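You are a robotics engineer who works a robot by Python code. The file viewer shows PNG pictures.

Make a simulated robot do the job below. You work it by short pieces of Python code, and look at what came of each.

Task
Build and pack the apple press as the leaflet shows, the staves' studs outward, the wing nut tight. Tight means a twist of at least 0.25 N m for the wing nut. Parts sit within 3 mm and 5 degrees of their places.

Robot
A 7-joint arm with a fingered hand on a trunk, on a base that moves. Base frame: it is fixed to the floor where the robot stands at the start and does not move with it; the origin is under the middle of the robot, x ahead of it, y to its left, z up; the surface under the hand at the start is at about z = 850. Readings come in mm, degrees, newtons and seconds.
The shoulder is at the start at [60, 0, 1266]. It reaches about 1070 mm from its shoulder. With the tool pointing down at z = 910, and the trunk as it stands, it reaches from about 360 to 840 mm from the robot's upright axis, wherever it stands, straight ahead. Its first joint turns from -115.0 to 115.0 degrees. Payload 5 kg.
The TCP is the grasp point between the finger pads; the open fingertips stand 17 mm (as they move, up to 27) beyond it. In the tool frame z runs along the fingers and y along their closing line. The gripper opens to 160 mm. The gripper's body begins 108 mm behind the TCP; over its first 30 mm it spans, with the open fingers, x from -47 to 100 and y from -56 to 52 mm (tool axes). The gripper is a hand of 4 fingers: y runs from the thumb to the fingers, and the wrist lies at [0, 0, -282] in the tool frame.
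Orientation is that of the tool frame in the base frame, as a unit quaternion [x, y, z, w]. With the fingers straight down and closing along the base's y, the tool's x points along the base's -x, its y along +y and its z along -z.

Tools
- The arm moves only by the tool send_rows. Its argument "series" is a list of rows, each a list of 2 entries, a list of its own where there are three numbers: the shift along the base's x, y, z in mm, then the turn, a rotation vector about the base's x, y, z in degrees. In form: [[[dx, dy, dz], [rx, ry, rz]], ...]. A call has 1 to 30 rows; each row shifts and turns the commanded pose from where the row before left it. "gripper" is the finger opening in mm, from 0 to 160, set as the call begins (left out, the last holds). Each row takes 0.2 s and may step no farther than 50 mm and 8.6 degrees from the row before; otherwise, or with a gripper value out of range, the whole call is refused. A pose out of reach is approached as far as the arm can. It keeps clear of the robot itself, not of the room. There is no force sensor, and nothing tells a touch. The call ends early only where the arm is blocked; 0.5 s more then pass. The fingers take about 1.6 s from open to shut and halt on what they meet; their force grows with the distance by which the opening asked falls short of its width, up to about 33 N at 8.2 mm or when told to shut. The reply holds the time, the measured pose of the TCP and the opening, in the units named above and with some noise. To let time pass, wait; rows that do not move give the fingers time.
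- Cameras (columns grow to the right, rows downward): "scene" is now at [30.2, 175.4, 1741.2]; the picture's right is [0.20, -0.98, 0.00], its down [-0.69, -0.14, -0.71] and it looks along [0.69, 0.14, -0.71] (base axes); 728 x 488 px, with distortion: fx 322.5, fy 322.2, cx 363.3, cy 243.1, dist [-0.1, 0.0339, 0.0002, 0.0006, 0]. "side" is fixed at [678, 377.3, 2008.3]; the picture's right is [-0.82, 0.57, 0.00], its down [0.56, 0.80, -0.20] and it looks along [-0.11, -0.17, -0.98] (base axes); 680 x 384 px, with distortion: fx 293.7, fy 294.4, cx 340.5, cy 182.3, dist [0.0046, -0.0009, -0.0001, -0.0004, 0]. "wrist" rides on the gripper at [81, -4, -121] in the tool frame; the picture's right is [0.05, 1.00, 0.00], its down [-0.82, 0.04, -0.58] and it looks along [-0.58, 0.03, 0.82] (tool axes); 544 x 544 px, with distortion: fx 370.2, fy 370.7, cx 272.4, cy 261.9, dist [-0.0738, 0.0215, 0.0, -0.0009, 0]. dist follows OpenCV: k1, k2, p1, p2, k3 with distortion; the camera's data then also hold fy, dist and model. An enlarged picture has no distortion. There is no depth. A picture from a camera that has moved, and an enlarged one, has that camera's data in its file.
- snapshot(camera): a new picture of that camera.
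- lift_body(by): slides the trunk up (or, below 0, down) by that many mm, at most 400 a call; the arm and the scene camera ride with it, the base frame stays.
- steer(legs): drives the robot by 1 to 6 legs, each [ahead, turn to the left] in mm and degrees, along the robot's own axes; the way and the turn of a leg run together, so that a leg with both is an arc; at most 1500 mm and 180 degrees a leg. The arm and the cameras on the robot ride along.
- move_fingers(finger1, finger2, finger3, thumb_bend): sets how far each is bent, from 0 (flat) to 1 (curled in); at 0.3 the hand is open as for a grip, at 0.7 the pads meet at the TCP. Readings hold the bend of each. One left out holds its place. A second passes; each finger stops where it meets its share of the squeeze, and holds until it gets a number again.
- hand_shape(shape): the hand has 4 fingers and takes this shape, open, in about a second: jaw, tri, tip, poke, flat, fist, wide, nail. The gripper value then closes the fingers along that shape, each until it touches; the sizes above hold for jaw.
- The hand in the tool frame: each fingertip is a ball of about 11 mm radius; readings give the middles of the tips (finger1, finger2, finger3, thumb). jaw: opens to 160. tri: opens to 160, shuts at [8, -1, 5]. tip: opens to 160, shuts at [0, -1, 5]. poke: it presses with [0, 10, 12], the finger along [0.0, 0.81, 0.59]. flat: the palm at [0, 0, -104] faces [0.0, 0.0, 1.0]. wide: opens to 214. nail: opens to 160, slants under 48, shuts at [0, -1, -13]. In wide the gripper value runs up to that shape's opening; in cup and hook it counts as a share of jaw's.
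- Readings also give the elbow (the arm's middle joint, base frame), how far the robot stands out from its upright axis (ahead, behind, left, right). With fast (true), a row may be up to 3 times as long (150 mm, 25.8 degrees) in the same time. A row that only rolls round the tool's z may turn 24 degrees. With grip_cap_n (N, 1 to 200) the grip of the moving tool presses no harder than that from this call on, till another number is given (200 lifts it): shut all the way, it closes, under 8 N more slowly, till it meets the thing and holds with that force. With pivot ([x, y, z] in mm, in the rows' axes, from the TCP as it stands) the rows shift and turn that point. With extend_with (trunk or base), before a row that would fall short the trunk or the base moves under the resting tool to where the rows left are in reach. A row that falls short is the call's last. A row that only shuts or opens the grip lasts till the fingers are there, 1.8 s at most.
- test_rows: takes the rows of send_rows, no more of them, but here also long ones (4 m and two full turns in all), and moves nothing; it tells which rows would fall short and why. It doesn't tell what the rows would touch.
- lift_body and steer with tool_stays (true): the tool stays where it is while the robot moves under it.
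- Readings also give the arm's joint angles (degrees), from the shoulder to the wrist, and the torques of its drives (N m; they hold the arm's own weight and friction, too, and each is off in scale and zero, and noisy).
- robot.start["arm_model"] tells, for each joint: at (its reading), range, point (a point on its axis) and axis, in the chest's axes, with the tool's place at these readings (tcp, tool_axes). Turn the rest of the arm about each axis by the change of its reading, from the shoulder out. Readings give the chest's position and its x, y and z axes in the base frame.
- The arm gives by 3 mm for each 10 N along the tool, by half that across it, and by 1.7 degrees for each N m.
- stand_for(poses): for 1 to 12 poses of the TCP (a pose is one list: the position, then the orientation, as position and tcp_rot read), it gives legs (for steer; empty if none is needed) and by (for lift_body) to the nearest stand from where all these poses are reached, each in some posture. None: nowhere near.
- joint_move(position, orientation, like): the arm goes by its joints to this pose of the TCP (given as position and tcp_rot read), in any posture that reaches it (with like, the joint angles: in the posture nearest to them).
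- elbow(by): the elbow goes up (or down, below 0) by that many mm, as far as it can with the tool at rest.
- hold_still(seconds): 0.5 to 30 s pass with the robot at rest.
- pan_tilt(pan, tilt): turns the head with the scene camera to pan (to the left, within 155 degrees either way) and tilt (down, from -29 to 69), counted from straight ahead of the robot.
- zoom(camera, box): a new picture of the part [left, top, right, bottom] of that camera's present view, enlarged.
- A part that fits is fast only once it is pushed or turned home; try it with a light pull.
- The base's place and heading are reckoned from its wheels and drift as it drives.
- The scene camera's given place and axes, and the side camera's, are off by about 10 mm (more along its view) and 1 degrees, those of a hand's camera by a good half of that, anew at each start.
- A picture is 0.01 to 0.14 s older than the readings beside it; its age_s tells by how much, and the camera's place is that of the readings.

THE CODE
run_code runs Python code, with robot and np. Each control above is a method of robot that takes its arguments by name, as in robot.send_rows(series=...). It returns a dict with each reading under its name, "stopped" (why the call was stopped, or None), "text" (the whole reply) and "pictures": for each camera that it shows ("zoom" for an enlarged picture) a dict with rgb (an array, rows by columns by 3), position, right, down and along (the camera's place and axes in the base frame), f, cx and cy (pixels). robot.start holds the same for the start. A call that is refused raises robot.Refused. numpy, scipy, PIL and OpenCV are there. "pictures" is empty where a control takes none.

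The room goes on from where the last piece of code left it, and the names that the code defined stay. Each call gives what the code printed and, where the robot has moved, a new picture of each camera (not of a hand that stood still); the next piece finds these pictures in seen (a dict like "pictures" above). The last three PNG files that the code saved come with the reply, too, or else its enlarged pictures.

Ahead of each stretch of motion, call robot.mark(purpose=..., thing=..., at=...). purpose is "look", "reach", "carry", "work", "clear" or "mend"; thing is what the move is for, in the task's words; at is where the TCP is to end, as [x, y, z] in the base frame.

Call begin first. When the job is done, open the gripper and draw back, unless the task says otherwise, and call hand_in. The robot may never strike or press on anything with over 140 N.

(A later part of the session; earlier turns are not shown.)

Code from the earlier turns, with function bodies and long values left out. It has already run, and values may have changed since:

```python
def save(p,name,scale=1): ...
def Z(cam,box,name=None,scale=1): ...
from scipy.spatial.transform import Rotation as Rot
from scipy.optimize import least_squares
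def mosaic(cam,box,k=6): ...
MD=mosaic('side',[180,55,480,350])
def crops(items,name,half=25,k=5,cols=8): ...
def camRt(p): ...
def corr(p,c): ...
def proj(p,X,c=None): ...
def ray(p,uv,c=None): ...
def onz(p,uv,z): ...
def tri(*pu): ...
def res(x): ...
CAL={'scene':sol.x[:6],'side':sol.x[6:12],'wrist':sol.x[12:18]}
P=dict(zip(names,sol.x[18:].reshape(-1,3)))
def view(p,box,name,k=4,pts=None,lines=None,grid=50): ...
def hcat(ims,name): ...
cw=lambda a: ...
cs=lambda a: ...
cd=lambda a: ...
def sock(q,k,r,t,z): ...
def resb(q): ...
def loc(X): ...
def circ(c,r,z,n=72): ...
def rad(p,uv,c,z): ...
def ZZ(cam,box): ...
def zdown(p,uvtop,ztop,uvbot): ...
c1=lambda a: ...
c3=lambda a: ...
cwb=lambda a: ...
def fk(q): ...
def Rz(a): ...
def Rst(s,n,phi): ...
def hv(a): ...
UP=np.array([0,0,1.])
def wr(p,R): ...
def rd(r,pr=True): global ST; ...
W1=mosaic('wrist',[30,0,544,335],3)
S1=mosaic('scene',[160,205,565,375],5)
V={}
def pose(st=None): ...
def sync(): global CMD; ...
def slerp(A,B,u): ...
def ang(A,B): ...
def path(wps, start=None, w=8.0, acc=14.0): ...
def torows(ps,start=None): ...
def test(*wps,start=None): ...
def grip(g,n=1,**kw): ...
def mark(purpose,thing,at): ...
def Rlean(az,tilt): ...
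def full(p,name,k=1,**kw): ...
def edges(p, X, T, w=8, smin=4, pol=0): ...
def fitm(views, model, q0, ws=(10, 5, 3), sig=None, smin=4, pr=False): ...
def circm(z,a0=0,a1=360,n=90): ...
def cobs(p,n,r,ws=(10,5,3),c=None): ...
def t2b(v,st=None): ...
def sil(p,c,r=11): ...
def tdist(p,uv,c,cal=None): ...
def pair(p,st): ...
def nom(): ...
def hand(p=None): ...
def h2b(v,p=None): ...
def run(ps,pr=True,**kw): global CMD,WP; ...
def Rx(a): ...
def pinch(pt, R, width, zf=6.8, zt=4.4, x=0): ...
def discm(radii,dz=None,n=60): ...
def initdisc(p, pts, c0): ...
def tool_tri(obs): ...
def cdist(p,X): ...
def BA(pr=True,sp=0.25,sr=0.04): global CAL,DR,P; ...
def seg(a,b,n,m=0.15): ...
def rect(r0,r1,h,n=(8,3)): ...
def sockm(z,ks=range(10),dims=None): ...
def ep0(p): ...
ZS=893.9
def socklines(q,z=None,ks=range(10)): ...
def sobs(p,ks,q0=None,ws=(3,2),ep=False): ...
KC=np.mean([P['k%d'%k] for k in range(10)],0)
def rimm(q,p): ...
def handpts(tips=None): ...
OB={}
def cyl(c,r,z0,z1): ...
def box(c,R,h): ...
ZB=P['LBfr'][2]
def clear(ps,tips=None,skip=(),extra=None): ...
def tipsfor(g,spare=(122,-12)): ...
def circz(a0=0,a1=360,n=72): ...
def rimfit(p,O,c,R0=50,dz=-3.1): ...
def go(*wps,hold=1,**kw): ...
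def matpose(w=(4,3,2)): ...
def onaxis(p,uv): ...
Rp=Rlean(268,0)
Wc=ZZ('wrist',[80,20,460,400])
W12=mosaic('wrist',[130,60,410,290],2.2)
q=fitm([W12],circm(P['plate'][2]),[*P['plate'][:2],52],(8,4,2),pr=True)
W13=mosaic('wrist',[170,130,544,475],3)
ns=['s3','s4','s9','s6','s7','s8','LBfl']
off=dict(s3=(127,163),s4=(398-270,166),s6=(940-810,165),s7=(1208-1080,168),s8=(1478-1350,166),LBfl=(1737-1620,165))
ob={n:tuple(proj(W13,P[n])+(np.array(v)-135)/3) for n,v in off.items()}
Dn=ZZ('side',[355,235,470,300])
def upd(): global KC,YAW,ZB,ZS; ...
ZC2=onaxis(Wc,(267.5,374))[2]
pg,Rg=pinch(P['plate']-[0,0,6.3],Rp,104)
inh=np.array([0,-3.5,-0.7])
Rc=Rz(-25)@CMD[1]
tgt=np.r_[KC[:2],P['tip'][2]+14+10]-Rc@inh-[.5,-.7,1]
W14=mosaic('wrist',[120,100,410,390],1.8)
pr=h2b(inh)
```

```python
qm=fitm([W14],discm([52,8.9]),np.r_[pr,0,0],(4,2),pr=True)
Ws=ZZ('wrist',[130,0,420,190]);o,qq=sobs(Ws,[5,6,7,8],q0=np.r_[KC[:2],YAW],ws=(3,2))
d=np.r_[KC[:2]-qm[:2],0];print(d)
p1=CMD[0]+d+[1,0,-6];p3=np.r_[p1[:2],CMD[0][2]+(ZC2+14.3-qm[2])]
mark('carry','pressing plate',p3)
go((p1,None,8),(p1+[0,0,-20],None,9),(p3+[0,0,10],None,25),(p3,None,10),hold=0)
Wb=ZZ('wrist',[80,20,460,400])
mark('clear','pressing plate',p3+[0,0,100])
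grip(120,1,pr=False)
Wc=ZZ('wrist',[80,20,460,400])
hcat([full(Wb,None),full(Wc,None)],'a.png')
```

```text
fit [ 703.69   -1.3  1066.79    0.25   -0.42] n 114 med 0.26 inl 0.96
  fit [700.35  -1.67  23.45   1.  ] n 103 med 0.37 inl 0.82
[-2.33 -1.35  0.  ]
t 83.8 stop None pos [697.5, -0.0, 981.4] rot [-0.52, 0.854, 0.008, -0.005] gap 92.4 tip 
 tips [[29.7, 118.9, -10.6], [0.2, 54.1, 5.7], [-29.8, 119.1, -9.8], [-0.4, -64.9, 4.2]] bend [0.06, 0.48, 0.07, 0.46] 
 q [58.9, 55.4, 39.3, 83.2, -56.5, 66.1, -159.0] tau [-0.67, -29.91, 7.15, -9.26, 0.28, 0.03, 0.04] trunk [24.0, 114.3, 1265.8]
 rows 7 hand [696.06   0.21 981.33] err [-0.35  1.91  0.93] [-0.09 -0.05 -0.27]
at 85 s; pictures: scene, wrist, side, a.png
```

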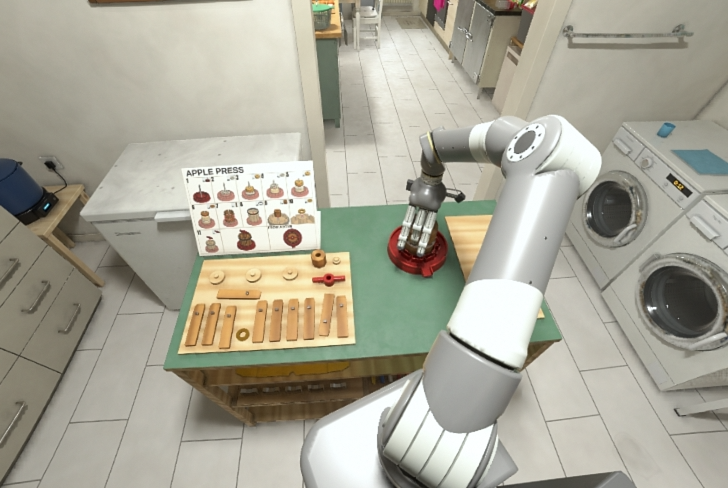

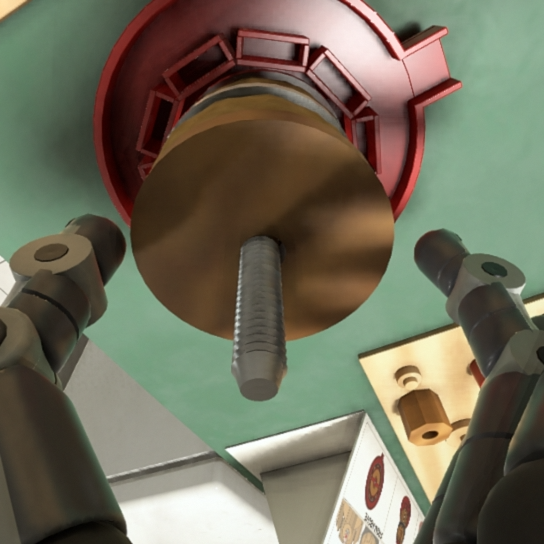

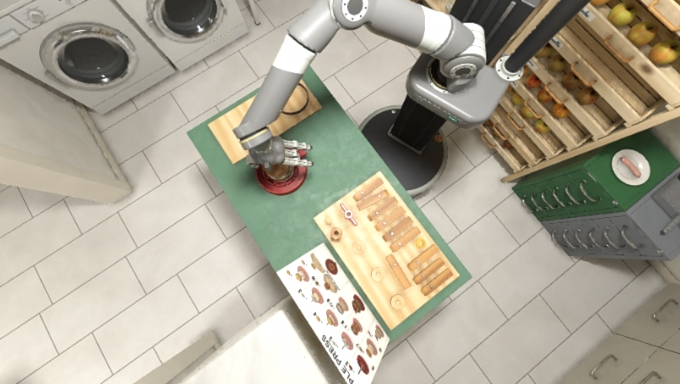

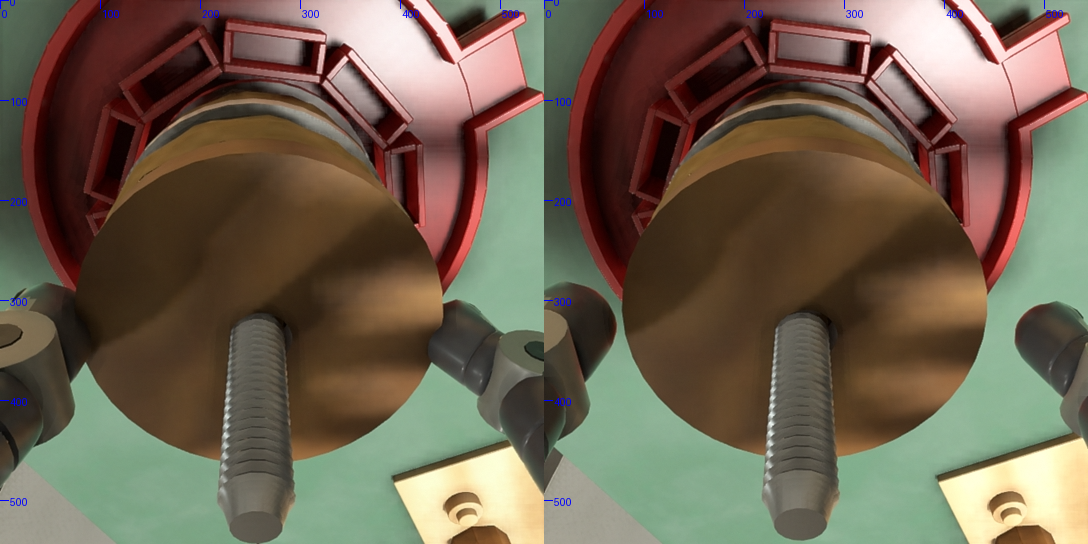

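```python
ZP=fitm([Wc],discm([52]),np.r_[KC[:2],980.5,0,0],(5,3,2),pr=True)[2]
DIM=dict(w=15.,th=9.,L=135.,s0=2.5,s1=124.,wt=12.,tt=5.4,ss=96.5,sl=3.5,sw=5.,sh=17.)
def stsegs(D=None):
    D=D or DIM;w,th,L,s0,s1,wt,tt=[D[k] for k in('w','th','L','s0','s1','wt','tt')];ss,sl,sw,sh=[D[k] for k in('ss','sl','sw','sh')]
    S=[]  # a,b,n,normal1,normal2 (stave frame: s,t,n; origin at the middle of the foot's inner edge)
    for g in(-1,1):
        S+=[((s0,g*w,th),(s1,g*w,th),22,(0,0,1),(0,g,0)),((s0,g*w,0),(s1,g*w,0),22,(0,0,-1),(0,g,0)),
            ((s1,g*w,th),(L,g*wt,tt),4,(.3,0,1),(.27,g,0)),((s1,g*w,0),(L,g*wt,0),4,(0,0,-1),(.27,g,0))]
    S+=[((L,-wt,tt),(L,wt,tt),8,(.3,0,1),(1,0,0)),((L,-wt,0),(L,wt,0),8,(0,0,-1),(1,0,0)),
        ((0,-w+1,th-1),(0,w-1,th-1),9,(-.4,0,1),(-1,0,0)),((0,-w+1,1),(0,w-1,1),9,(-.4,0,-1),(-1,0,0))]
    return S
def stpts(R,o,cam,D=None,sil=True,smax=999):
    X=[];T=[]
    for a,b,n,n1,n2 in stsegs(D):
        v=R.T@(cam-o)-(np.array(a)+b)/2;f1,f2=v@n1>0,v@n2>0
        if (f1!=f2) or (not sil and f1 and f2):
            x,t=seg(a,b,n,.04 if n>10 else .15);m=x[:,0]<smax;X.append(x[m]);T.append(t[m])
    return np.concatenate(X)@R.T+o,np.concatenate(T)@R.T
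def campos(p): return corr(p,CAL[p['cam']])[1]
def lying(i_or_q,D=None):
    def m(q,p):
        R=Rz(q[2]);return stpts(R,np.r_[q[:2],ZB]-R@[(D or DIM)['ss'],0,0],campos(p),D)
    return m
SP={}
for i,h in enumerate([1,172,1,1,1,1,-1,1,1]):
    SP[i]=fitm([MD,S1],lying(i),[*P['s%d'%i][:2],h],(4,2,1.5));print(i,SP[i],P['s%d'%i])
def wire(R,o,D=None):
    D=D or DIM;L=[np.array([a,b],float)@R.T+o for a,b,*_ in stsegs(D)]
    ss,sl,sw,sh=[D[k] for k in('ss','sl','sw','sh')]
    L.append(np.array([[ss-sl,-sw,sh],[ss+sl,-sw,sh],[ss+sl,sw,sh],[ss-sl,sw,sh],[ss-sl,-sw,sh]])@R.T+o);return L
def lyT(q): R=Rz(q[2]);return R,np.r_[q[:2],ZB]-R@[DIM['ss'],0,0]
view(W1,[700,0,1150,540],'a.png',2.5,lines=wire(*lyT(SP[5]))+wire(*lyT(SP[4])))
```

```text
fit [699.61  -1.64 980.03  -0.17   0.07] n 60 med 0.18 inl 0.95
0 [491.63 264.96   0.4 ] [491.58 264.65 875.27]
1 [442.37 313.29 172.91] [441.77 313.42 875.27]
2 [491.   361.22   0.22] [490.73 360.74 875.27]
3 [490.83 409.39   0.26] [490.26 408.72 875.28]
4 [490.45 457.44   0.22] [489.95 456.78 875.28]
5 [490.04 505.57   0.08] [489.64 504.56 875.27]
6 [477.13 598.84   0.74] [476.63 597.82 875.28]
7 [489.27 649.82   0.3 ] [488.82 648.64 875.28]
8 [488.99 697.92   0.3 ] [488.38 696.89 875.28]
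at 85 s; pictures: a.png
```

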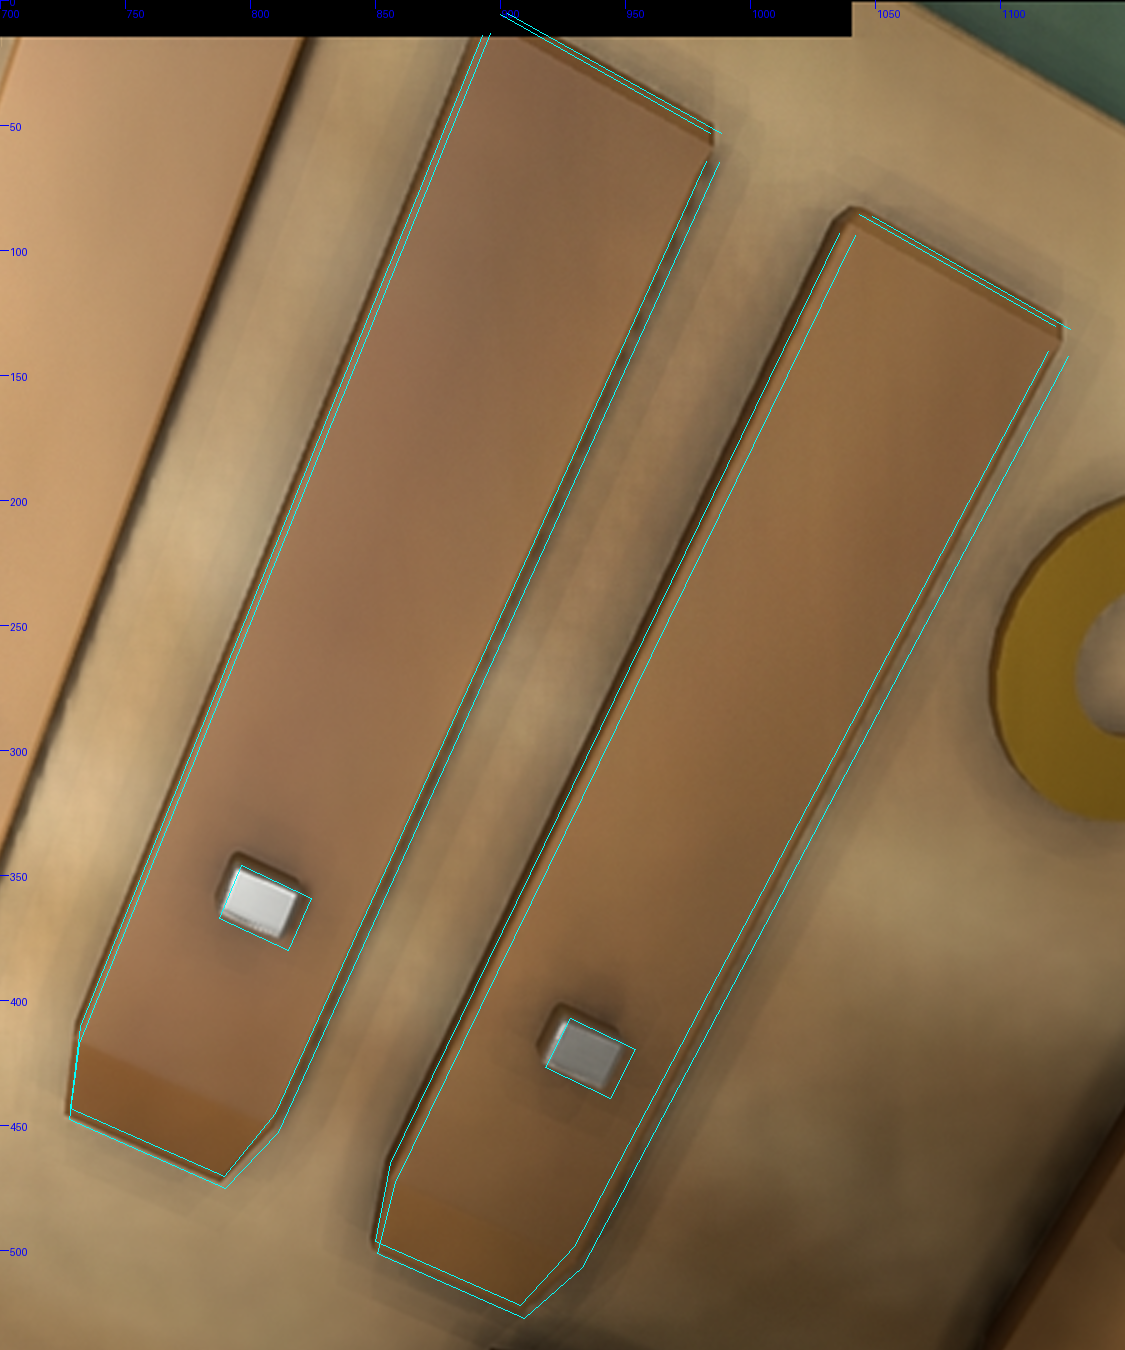

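```python
DIM['ss']=96.
OB['stack']=cyl(KC,52,850,ZP)
FL=np.diag([-1.,-1,1])
def Rpick(h,phi): return Rst(hv(h),UP,phi)@FL      # camera on the foot's side
def Rins(a,phi): return Rst(UP,hv(a),phi)@FL
def studpose(c,h,phi,roll=2.,lift=0.):
    R=Rpick(h,phi)@Rx(-roll);return np.r_[c[:2],ZB+9+11+lift]-R@[0,0,5.2],R
pg,Rg=studpose(P['s5'],SP[5][2],35)
pre=pg+[0,0,30]
up=(CMD[0]+[0,0,105],None,40,35)
wps=[up,(pre+[40,-120,150],slerp(CMD[1],Rg,.75),45,100),(pre,Rg,35)]
clear(path([up]),tipsfor(120));clear(path(wps+[(pg,Rg)])[5:],tipsfor(24));test(*wps,(pg,Rg))
```

```text
clear 5 {'stack': (4.3, 0, [0.0, -72.0, 4.0])}
clear 15 {'st5': (0.7, 14, [0.0, -24.0, 4.0]), 'st9': (1.2, 14, [-30.0, 122.0, -12.0]), 'sd4': (1.9, 14, [0.0, -33.0, -6.0]), 'st4': (2.0, 14, [0.0, -24.0, 4.0]), 'st7': (2.6, 14, [-30.0, 122.0, -12.0]), 'sd5': (5.6, 14, [0.0, -24.0, 4.0]), 'table': (7.1, 14, [0.0, -24.0, 4.0]), 'st6': (11.2, 14, [-30.0, 122.0, -12.0])}
every row is in reach
fingertips at the last pose, as now bent (base frame): [[480.0, 629.0, 916.0], [490.0, 575.0, 879.0], [527.0, 626.0, 879.0], [489.0, 431.0, 878.0]]
at 85 s; pictures: scene, wrist, side
```

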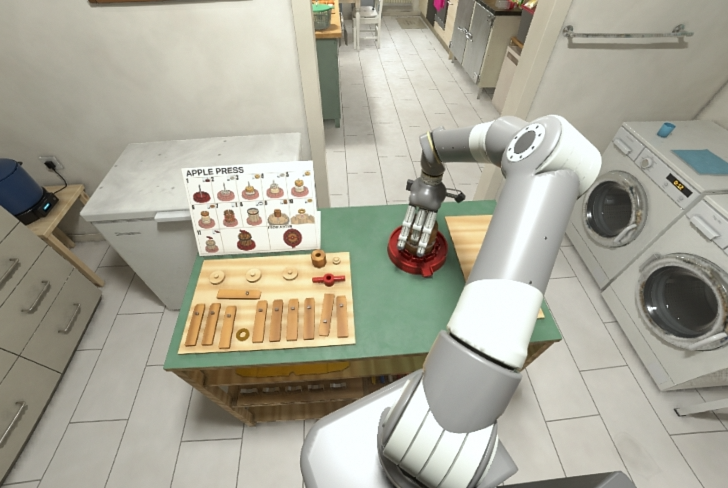

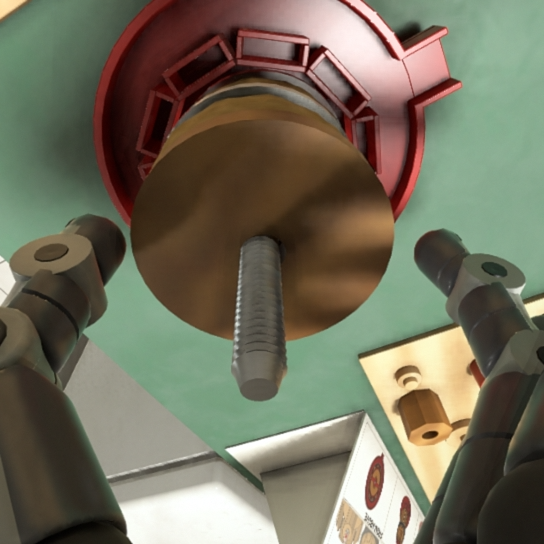

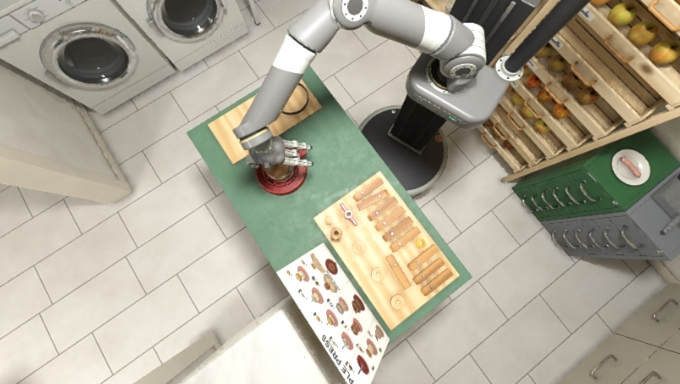

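```python
ps=path(wps)
mark('clear','pressing plate',ps[3][0]);run(ps[:4],pr=False)
mark('reach','stave 1 of 10',pg);run(ps[4:]+[ps[-1]],gripper=22.)
W15=mosaic('wrist',[130,0,420,420],2.6)
L=wire(*lyT(np.r_[P['s5'][:2],SP[5][2]]))+[sil(W15,h2b(ST['fingertips'][1]),10),sil(W15,h2b(ST['fingertips'][3]),12)]
S6=ZZ('scene',[205,250,326,331])
hcat([full(W15,None,lines=L),full(S6,None,1.5)],'a.png')
```

```text
t 90.2 stop None pos [493.7, 506.1, 913.3] rot [0.005, 0.953, 0.017, -0.302] gap 22.0 tip 
 tips [[30.1, 124.7, -16.2], [0.2, 21.0, 6.9], [-30.0, 122.8, -13.2], [0.1, -23.9, 3.8]] bend [0.01, 0.65, 0.02, 0.64] 
 q [8.6, 71.4, 35.0, 68.5, -39.0, 89.7, -75.0] tau [-0.38, -31.78, 7.69, -7.91, 1.14, 0.73, 0.01] trunk [24.1, 114.3, 1265.9]
 rows 16 hand [493.09 504.83 914.65] err [0.46 0.45 2.22] [ 0.02  0.17 -0.11]
at 90 s; pictures: scene, wrist, side, a.png
```

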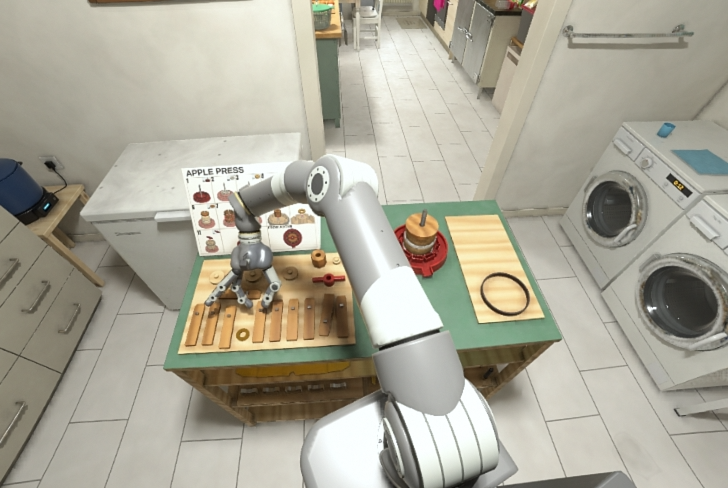

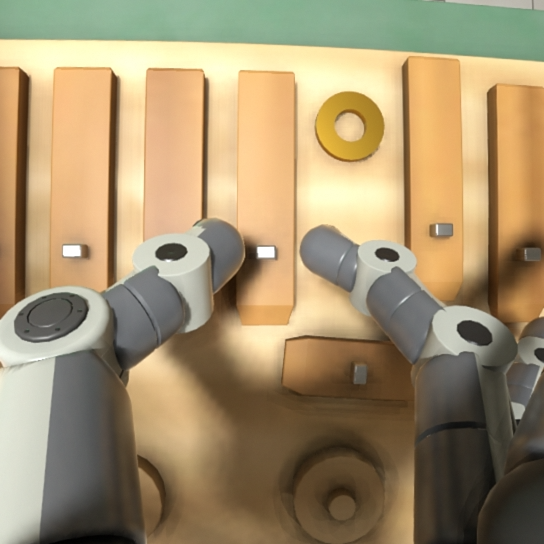

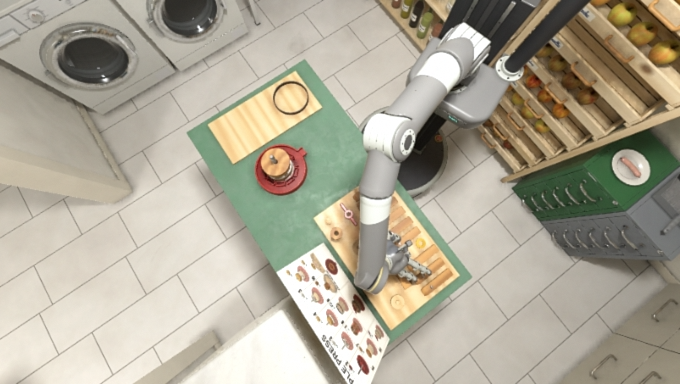

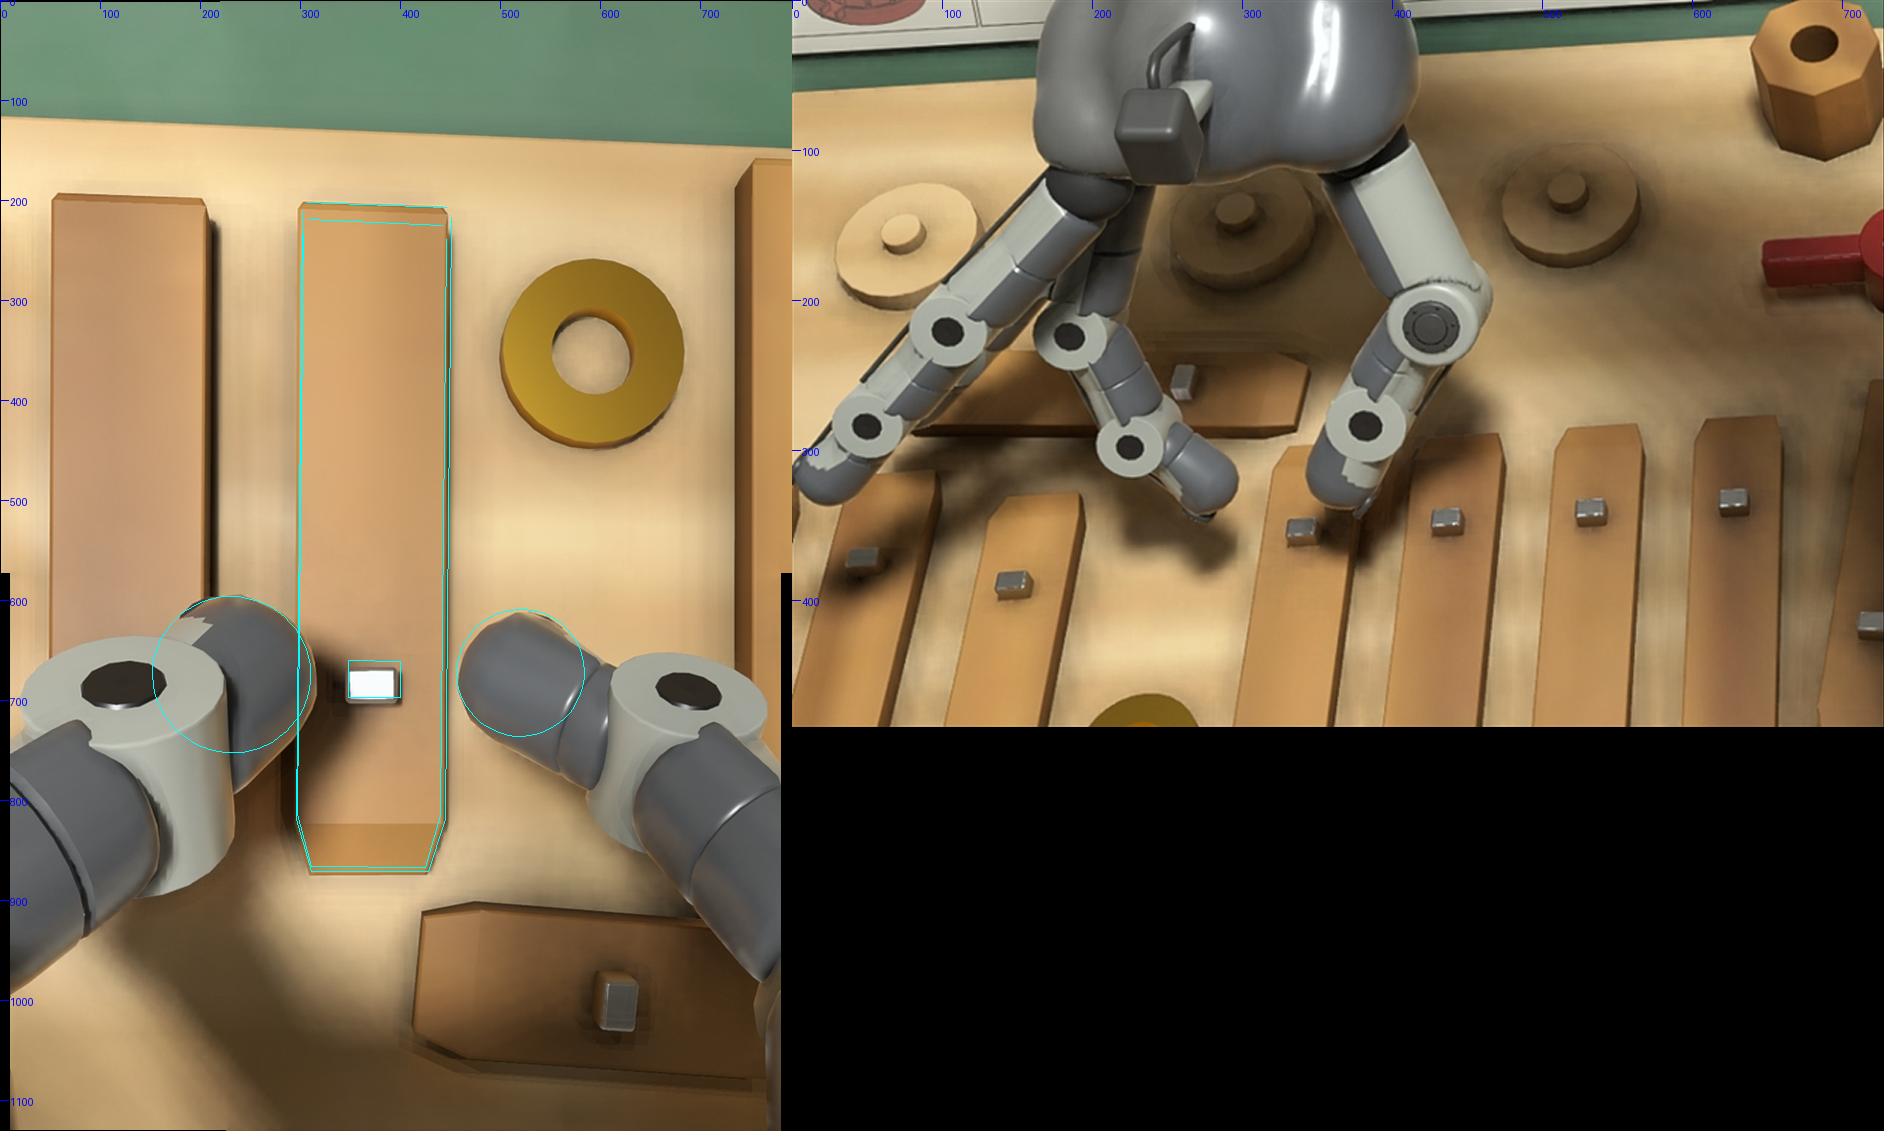

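```python
W16=mosaic('wrist',[0,50,544,330],2.6)
def studm(z):
    A=rect(-3.2,3.2,5,(6,4))
    return lambda q,p:(A[0]@Rz(q[2]).T+[q[0],q[1],z],A[1]@Rz(q[2]).T)
ns=['s3','s5','s6','s7']
crops([(n,W16,proj(W16,P[n])) for n in ns],'a.png',half=45,k=4,cols=4)
V['W16']=dict(p=W16,ep=1,s=.9,obs=dict(washer=cobs(W16,'washer',19.5,(8,4,2))))
def dimfit(q,p):
    D=dict(DIM,w=q[3],L=q[4],s1=q[4]-11,wt=q[3]-3);return lying(0,D)(q,p)
for i in (4,5,6): print(i,fitm([W16],dimfit,np.r_[SP[i],15,135],(6,3,2),pr=True))
```

```text
fit [420.71 549.69  18.98] n 87 med 0.16 inl 0.99
Traceback (most recent call last):
  File "code57", line 10, in <module>
    for i in (4,5,6): print(i,fitm([W16],dimfit,np.r_[SP[i],15,135],(6,3,2),pr=True))
                              ~~~~^^^^^^^^^^^^^^^^^^^^^^^^^^^^^^^^^^^^^^^^^^^^^^^^^^
  File "code20", line 24, in fitm
    s=least_squares(res,q,loss='cauchy',f_scale=max(.5,w/6));q=s.x
  File "code20", line 21, in res
    r=[(((proj(p,model(x,p)[0])-e)*n).sum(1))[ok] for p,(e,n,ok) in zip(views,E)]
          ~~~~~~~~~~~~~~~~~~~~~^~
ValueError: operands could not be broadcast together with shapes (60,2) (69,2)
at 90 s; pictures: a.png
```

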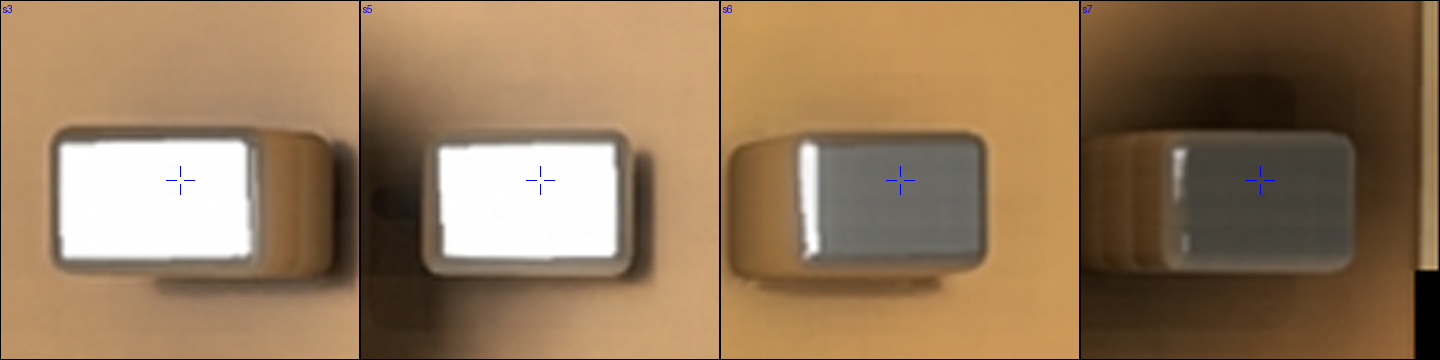

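```python
for n,v in dict(s3=(-6.2,5),s5=(-3,5.5),s6=(-1.5,5),s7=(1,5)).items(): V['W16']['obs'][n]=tuple(proj(W16,P[n])+v)
BA(3);upd()
def stsel(R,o,cam,sil=True):
    out=[]
    for i,(a,b,n,n1,n2) in enumerate(stsegs()):
        v=R.T@(cam-o)-(np.array(a)+b)/2;f1,f2=v@n1>0,v@n2>0
        if (f1!=f2) or (not sil and f1 and f2): out.append(i)
    return out
def stX(sel,D=None):
    S=stsegs(D);A=[seg(S[i][0],S[i][1],S[i][2],.04 if S[i][2]>10 else .15) for i in sel];return np.concatenate([a[0] for a in A]),np.concatenate([a[1] for a in A])
def lyfit(p,q0,free=False,ws=(6,3,2),zb=None):
    sel=stsel(*lyT(q0),campos(p));zb=ZB if zb is None else zb
    def m(q,p):
        D=dict(DIM,w=q[3],L=q[4],s1=q[4]-11,wt=q[3]-3) if free else DIM
        X,T=stX(sel,D);R=Rz(q[2]);return (X-[DIM['ss'],0,0])@R.T+[q[0],q[1],zb],T@R.T
    return fitm([p],m,np.r_[q0,15,135] if free else q0,ws,pr=True)
W16c=dict(W16);Rr,tt=corr(W16,V['W16']['e']);W16c.update(position=tt,right=Rr[:,0],down=Rr[:,1],along=Rr[:,2])
for i in (3,4,5,6): lyfit(W16c,np.r_[P['s%d'%i][:2],SP[i][2]],True);print(P['s%d'%i])
print(onz(W16c,V['W16']['obs']['s5'],P['s5'][2]),onz(W16,V['W16']['obs']['s5'],P['s5'][2]))
```

```text
CAL {'scene': array([-6.09, -5.66, 20.74,  0.14, -0.2 , -0.45]), 'side': array([-4.12,  0.74, -7.59,  0.52,  0.35,  0.24]), 'wrist': array([-0.41, -1.84,  0.39, -0.01,  0.02,  0.58])} drift [ 0.13 -0.77 -0.17] 
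 sd wrist [0.29 0.35 0.35 0.06 0.04 0.04] tip [ 702.     -3.03 1043.34] sd [0.41 0.36 0.45] board 857.7386005324485 ds [ 0.6 -1.6 -1.2  0.3  0.4]
  W12 rms 0.21 worst plate [ 0.08 -0.29] e [ 0.03 -0.14  0.05  0.01  0.    0.  ]
  W13 rms 0.34 worst LBfl [ 0.73 -0.62] e [-0.06 -0.49  0.36  0.12 -0.   -0.02]
  W16 rms 0.43 worst s3 [0.97 0.11] e [ 0.34 -0.22  0.49  0.02  0.02 -0.01]
KC [701.6   -2.61 892.46] yaw 22.780816592532293 board 857.7386005324485
Traceback (most recent call last):
  File "code58", line 17, in <module>
    W16c=dict(W16);Rr,tt=corr(W16,V['W16']['e']);W16c.update(position=tt,right=Rr[:,0],down=Rr[:,1],along=Rr[:,2])
                                  ~~~~~~~~^^^^^
KeyError: 'e'
at 90 s; pictures: none, as the robot has not moved
```

```python
ob=V['W16']['obs']
for z in (874.8,875.8): print(z,[np.linalg.norm(onz(W16,ob[a],z)-onz(W16,ob[b],z)).round(2) for a,b in(('s3','s5'),('s3','s7'))])
print([np.linalg.norm(P[a]-P[b]).round(2) for a,b in(('s3','s5'),('s3','s7'),('s2','s8'),('s0','s2'))],P['s5'])
for i in (3,4,5,6): lyfit(W16,np.r_[P['s%d'%i][:2]+[.5,0],SP[i][2]],True,zb=858.6)
print(onz(W16,ob['s5'],875.7),hand()[0],[h2b(ST['fingertips'][i]) for i in (1,3,2)])
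```

```text
874.8 [np.float64(96.33), np.float64(241.15)]
875.8 [np.float64(95.81), np.float64(239.85)]
[np.float64(95.85), np.float64(240.02), np.float64(336.01), np.float64(96.03)] [489.95 504.34 874.93]
  fit [490.09 408.45   0.38  15.66 134.99] n 55 med 0.21 inl 1.0
  fit [489.82 456.73   0.36  15.88 135.41] n 47 med 0.11 inl 0.98
  fit [489.52 504.35   0.39  15.43 135.2 ] n 64 med 0.1 inl 0.98
  fit [476.44 597.15   0.72  15.03 135.23] n 58 med 0.04 inl 0.93
[490.29 503.86 875.7 ] [493.09 504.83 914.65] [array([489.39, 526.06, 909.74]), array([490.33, 481.08, 910.91]), array([527.75, 627.08, 911.71])]
at 90 s; pictures: none, as the robot has not moved
```

```python
def studpose(c,h,phi,zb,roll=.5,ht=11.6):
    R=Rpick(h,phi)@Rx(-roll);mid=R@[0,0,5.3];th=R@[0,-16,4.3]
    return np.r_[np.array(c[:2])-mid[:2],zb+9+ht-th[2]],R
pg,Rg=studpose([490.2,503.9],0.4,35,858.6)
ERR=hand()[0]-CMD[0]
go((pg-ERR*[1,1,.7],Rg,14));print('want',pg)
def tipsb(): return np.array([h2b([0,ST['fingertips'][1][1],6.4]),h2b([0,ST['fingertips'][3][1],4.3]),h2b(ST['fingertips'][2])])
print(tipsb())
W17=ZZ('wrist',[170,150,370,350]);S7=ZZ('scene',[215,275,295,329])
hcat([full(W17,None,1.3,pts=[[490.2,503.9,875.6]]),full(S7,None,1.5)],'a.png')
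```

```text
t 91.3 stop None pos [491.2, 503.1, 881.0] rot [0.002, 0.954, 0.002, -0.299] gap 22.0 tip 
 tips [[30.1, 124.7, -16.2], [0.2, 21.0, 6.9], [-30.0, 122.8, -13.2], [0.1, -23.9, 3.8]] bend [0.01, 0.65, 0.02, 0.64] 
 q [7.4, 75.1, 34.6, 65.8, -41.5, 89.6, -74.6] tau [-0.7, -32.35, 7.14, -7.29, 1.01, 0.69, 0.02] trunk [24.0, 115.5, 1266.6]
 rows 4 hand [492.18 502.87 883.01] err [-0.59 -0.55  1.73] [-0.36 -0.08 -0.39]
want [493.24 503.87 882.84]
[[488.62 523.89 877.78]
 [489.61 478.98 879.47]
 [524.93 625.52 876.76]]
at 91 s; pictures: scene, wrist, side, a.png
```

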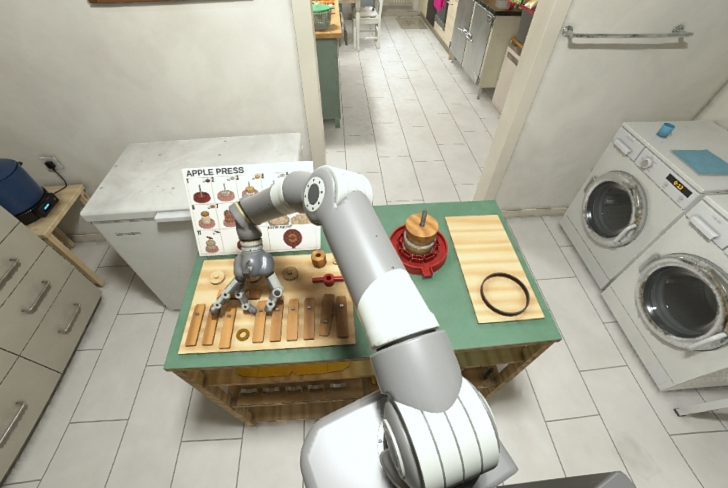

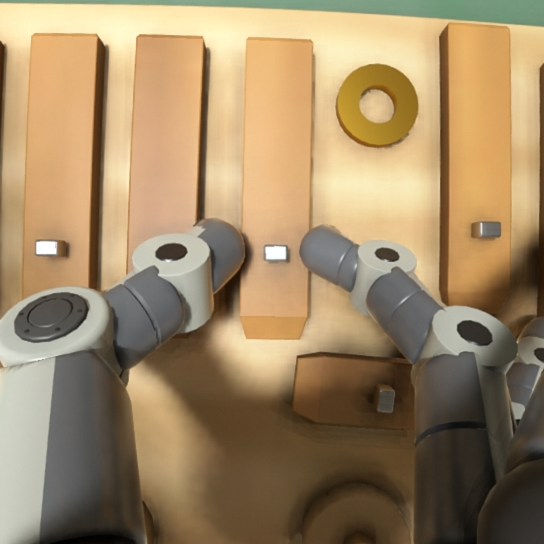

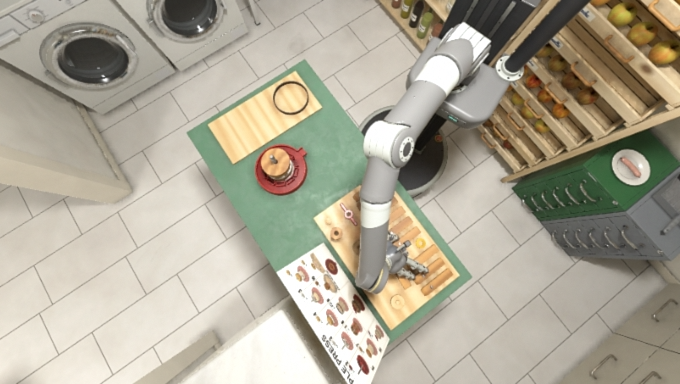

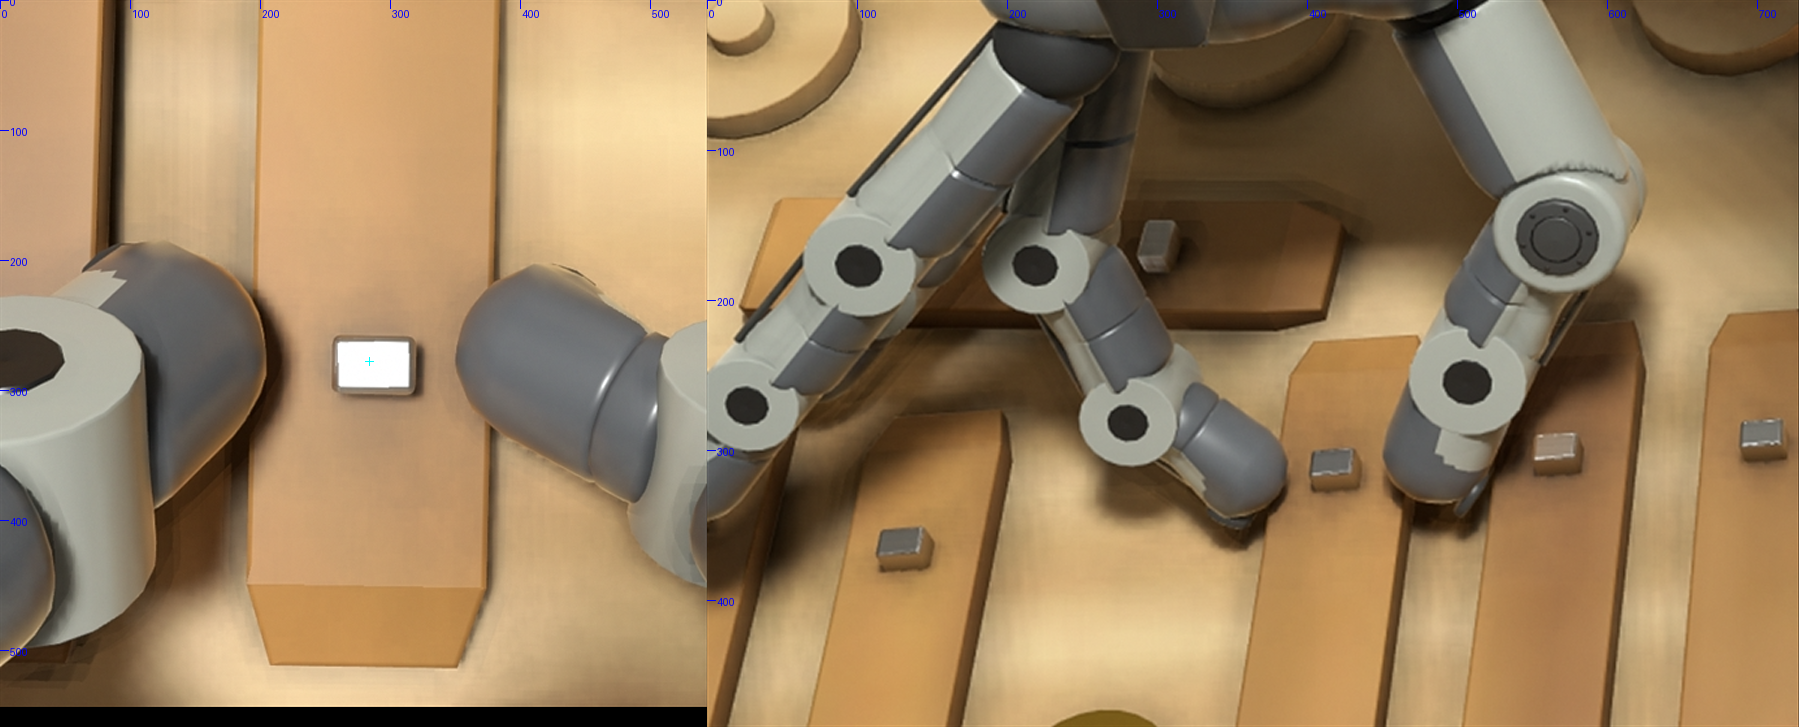

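```python
grip(0,grip_cap_n=15)
Wa=ZZ('wrist',[150,20,400,350])
mark('carry','stave 1 of 10',CMD[0]+[0,0,15])
go((CMD[0]+[0,0,15],None,8),hold=2)
W18=mosaic('wrist',[190,0,370,360],3);S7=ZZ('scene',[215,275,295,329])
hcat([full(Wa,None,1.3),full(W18,None,.8),full(S7,None,1.2)],'a.png')
```

```text
t 92.8 stop None pos [491.4, 503.3, 881.5] rot [0.002, 0.954, 0.003, -0.3] gap 7.5 tip 
 tips [[30.7, 112.4, -4.5], [0.2, 14.9, 7.0], [-30.0, 108.1, -1.6], [0.2, -15.0, 3.1]] bend [0.12, 0.68, 0.15, 0.68] 
 q [7.5, 75.0, 34.6, 66.0, -41.4, 89.4, -74.5] tau [-0.43, -31.46, 6.7, -7.29, 0.82, 0.7, 0.04] trunk [24.2, 115.3, 1266.6]
 rows 1 hand [492.03 501.98 882.99] err [-0.75 -1.45  1.7 ] [-0.22 -0.02 -0.43]
t 93.8 stop None pos [493.4, 502.8, 896.6] rot [0.002, 0.954, 0.002, -0.299] gap 6.2 tip 
 tips [[30.4, 95.5, 3.4], [-0.2, 14.3, 6.9], [-30.0, 108.1, -1.6], [0.0, -16.1, 4.6]] bend [0.26, 0.68, 0.15, 0.68] 
 q [7.7, 73.5, 34.8, 66.8, -41.3, 90.3, -74.5] tau [-1.12, -31.74, 7.15, -8.4, 1.01, 0.91, -0.09] trunk [24.2, 115.2, 1266.5]
 rows 4 hand [491.16 502.43 896.58] err [-1.62 -0.99  0.3 ] [-0.27 -0.06 -0.32]
at 94 s; pictures: scene, wrist, side
```

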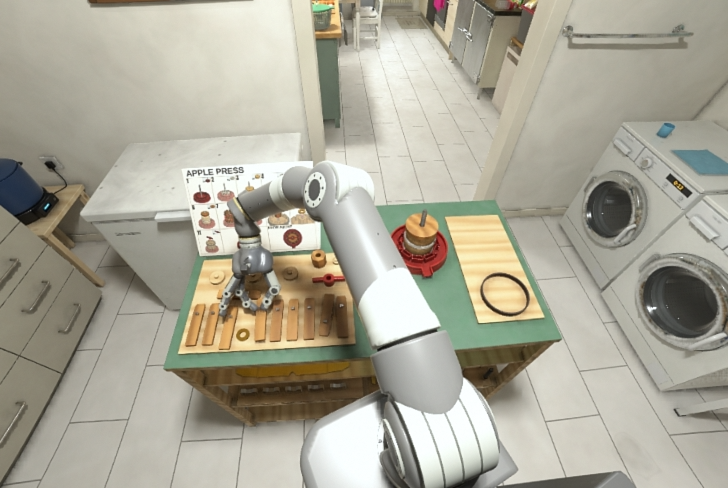

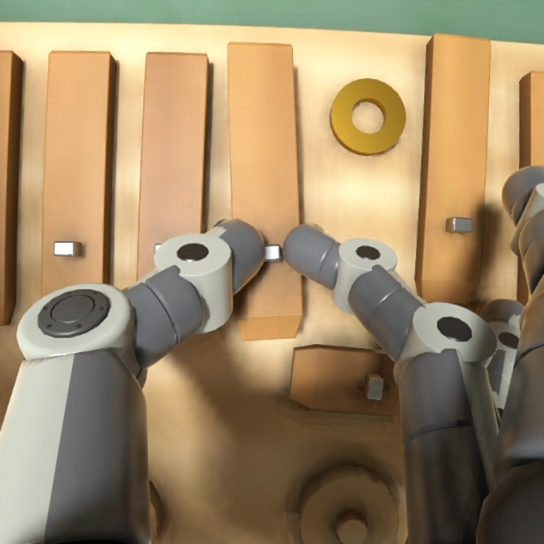

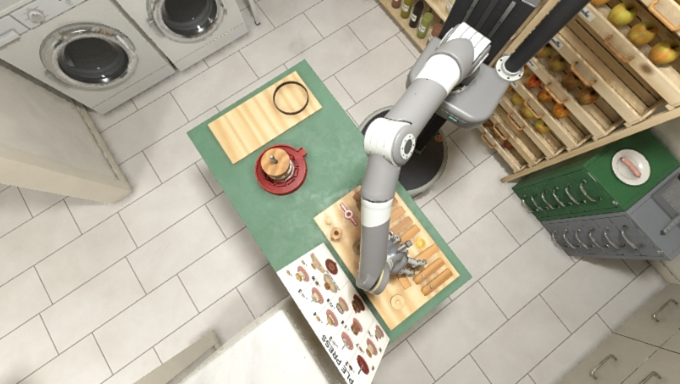

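View /workdir/runs/start0/a.png

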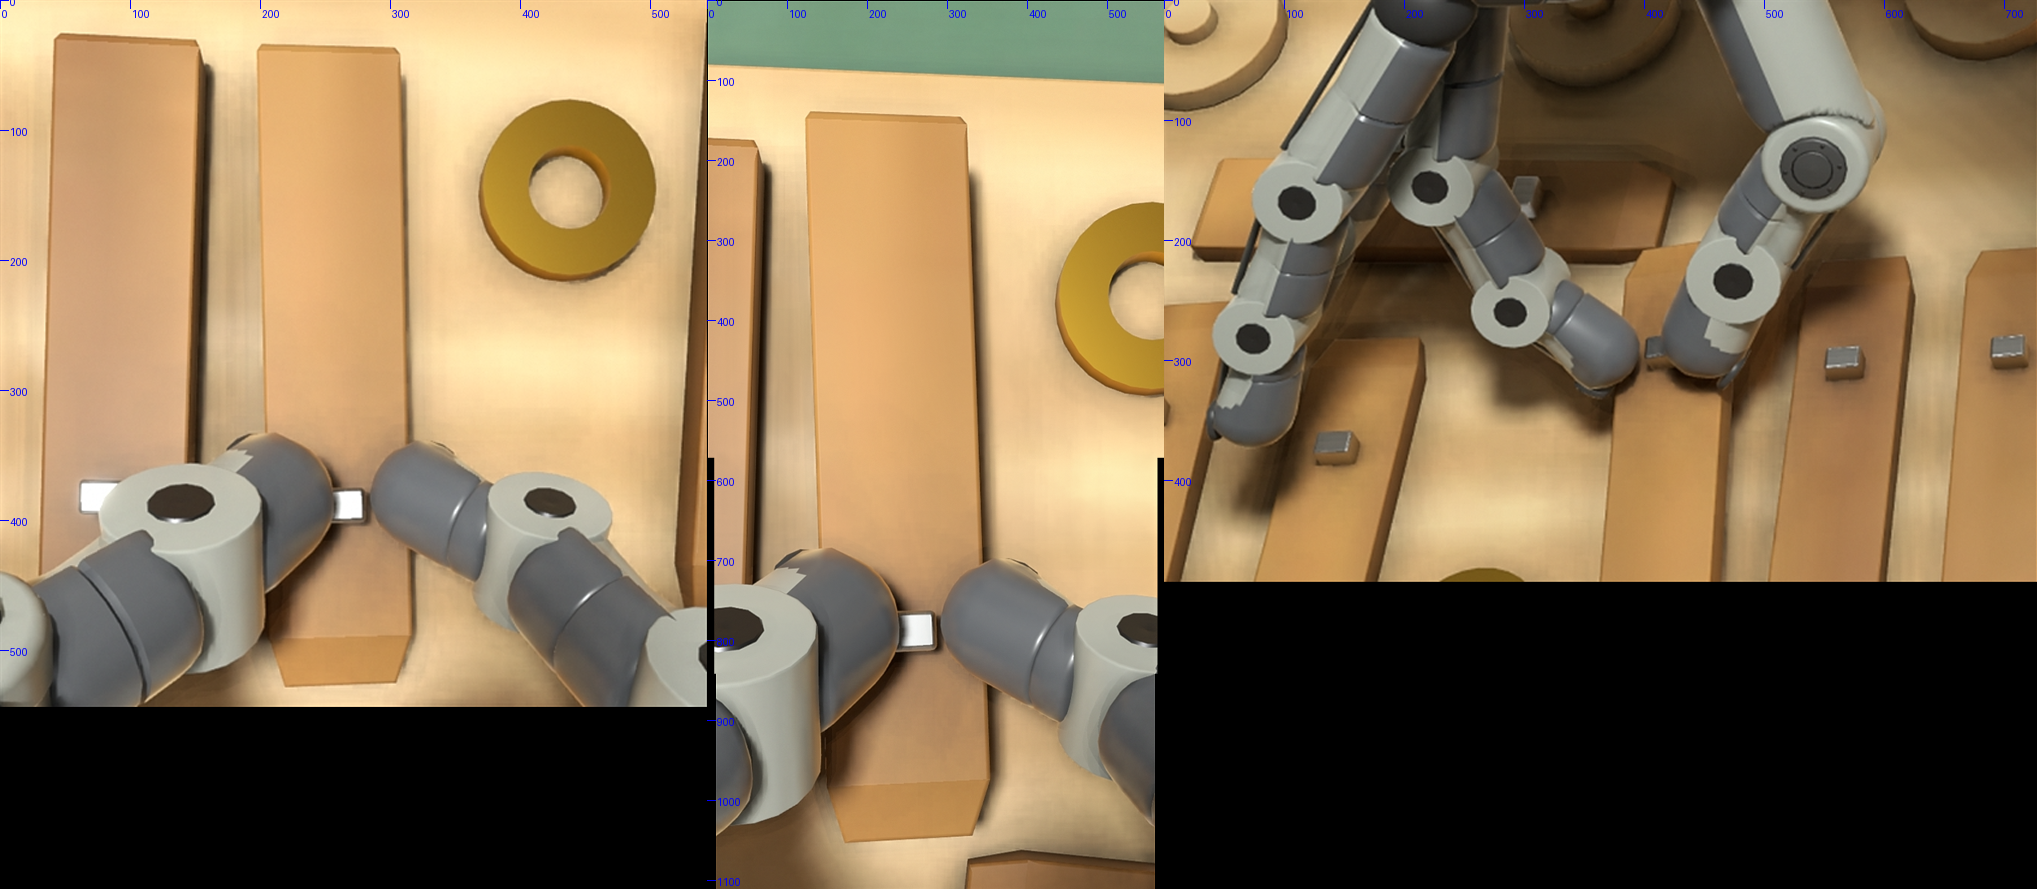

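```python
def stT(q,R0,o0):
    R=R0@Rot.from_rotvec(np.radians(q[3:6])).as_matrix();c=o0+R0@[96,0,9]+q[:3];return R,c-R@[96,0,9]
def corners(p,pts,R0,o0,extra=()):
    def res(q):
        R,o=stT(q,R0,o0);r=[(proj(pp,o+R@np.array(X,float))-uv) for pp,L in [(p,pts)]+list(extra) for X,uv in L]
        return np.r_[np.concatenate(r),q[3]/8]
    s=least_squares(res,np.zeros(6));print('corner rms',np.sqrt((s.fun**2).mean()).round(2));return stT(s.x,R0,o0)
def masked(p,X,balls):
    t=campos(p);d=X-t;L=np.linalg.norm(d,axis=1);d/=L[:,None];ok=np.ones(len(X),bool)
    for b in balls:
        v=b[:3]-t;s=d@v;ok&=~((np.linalg.norm(v-d*s[:,None],axis=1)<b[3]+1.5)&(s<L+b[3]))
    return ok
def handballs(w=None):
    H=handpts();return np.c_[h2b(H[:,:3],w),H[:,3]][[i for i in range(len(H)) if H[i,0]<70 and not(H[i,0]>55)]]
def stfit(views,R0,o0,ws=(6,3,2),sig=(3,3,3,4,4,4),pr=True,w=None,smin=0):
    M={};B=handballs(w)
    for p in views:
        X,T=stX(stsel(R0,o0,campos(p)));ok=masked(p,X@R0.T+o0,B)&(X[:,0]>=smin);M[id(p)]=(X[ok],T[ok])
    def m(q,p):
        R,o=stT(q,R0,o0);X,T=M[id(p)];return X@R.T+o,T@R.T
    q=fitm(views,m,np.zeros(6),ws,sig=np.array(sig,float),pr=pr);return stT(q,R0,o0)
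cv=lambda a:((a[0]-707)/.8,a[1]/.8)
R0,o0=lyT([490.2,503.9,0.4]);o0=o0+[0,0,12]
Rs,os_=corners(W18,[((2.5,-15,9),cv((806,119))),((2.5,15,9),cv((966,124))),((124,-15,9),cv((829,785))),((124,15,9),cv((989,778))),((135,-12,5.4),cv((845,841))),((135,12,5.4),cv((973,834)))],R0,o0)
print(Rot.from_matrix(Rs).as_euler('xyz',degrees=True),os_,os_+Rs@[96,0,0])
Rs,os_=stfit([W18],Rs,os_,(3,2))
print(Rot.from_matrix(Rs).as_euler('xyz',degrees=True),os_,os_+Rs@[96,0,0])
S8=ZZ('scene',[225,280,305,345])
hcat([full(S8,None,1.5,lines=wire(Rs,os_)),full(W18,None,.7,lines=wire(Rs,os_))],'a.png')
```

```text
corner rms 0.93
[-4.52 -0.47  3.61] [393.37 493.9  868.95] [489.18 499.94 869.74]
  fit [-0.04 -0.15  0.83 -0.34 -0.87 -0.11] n 63 med 0.09 inl 1.0
[-4.87 -1.35  3.57] [393.49 493.77 868.32] [489.28 499.74 870.58]
at 94 s; pictures: a.png
```

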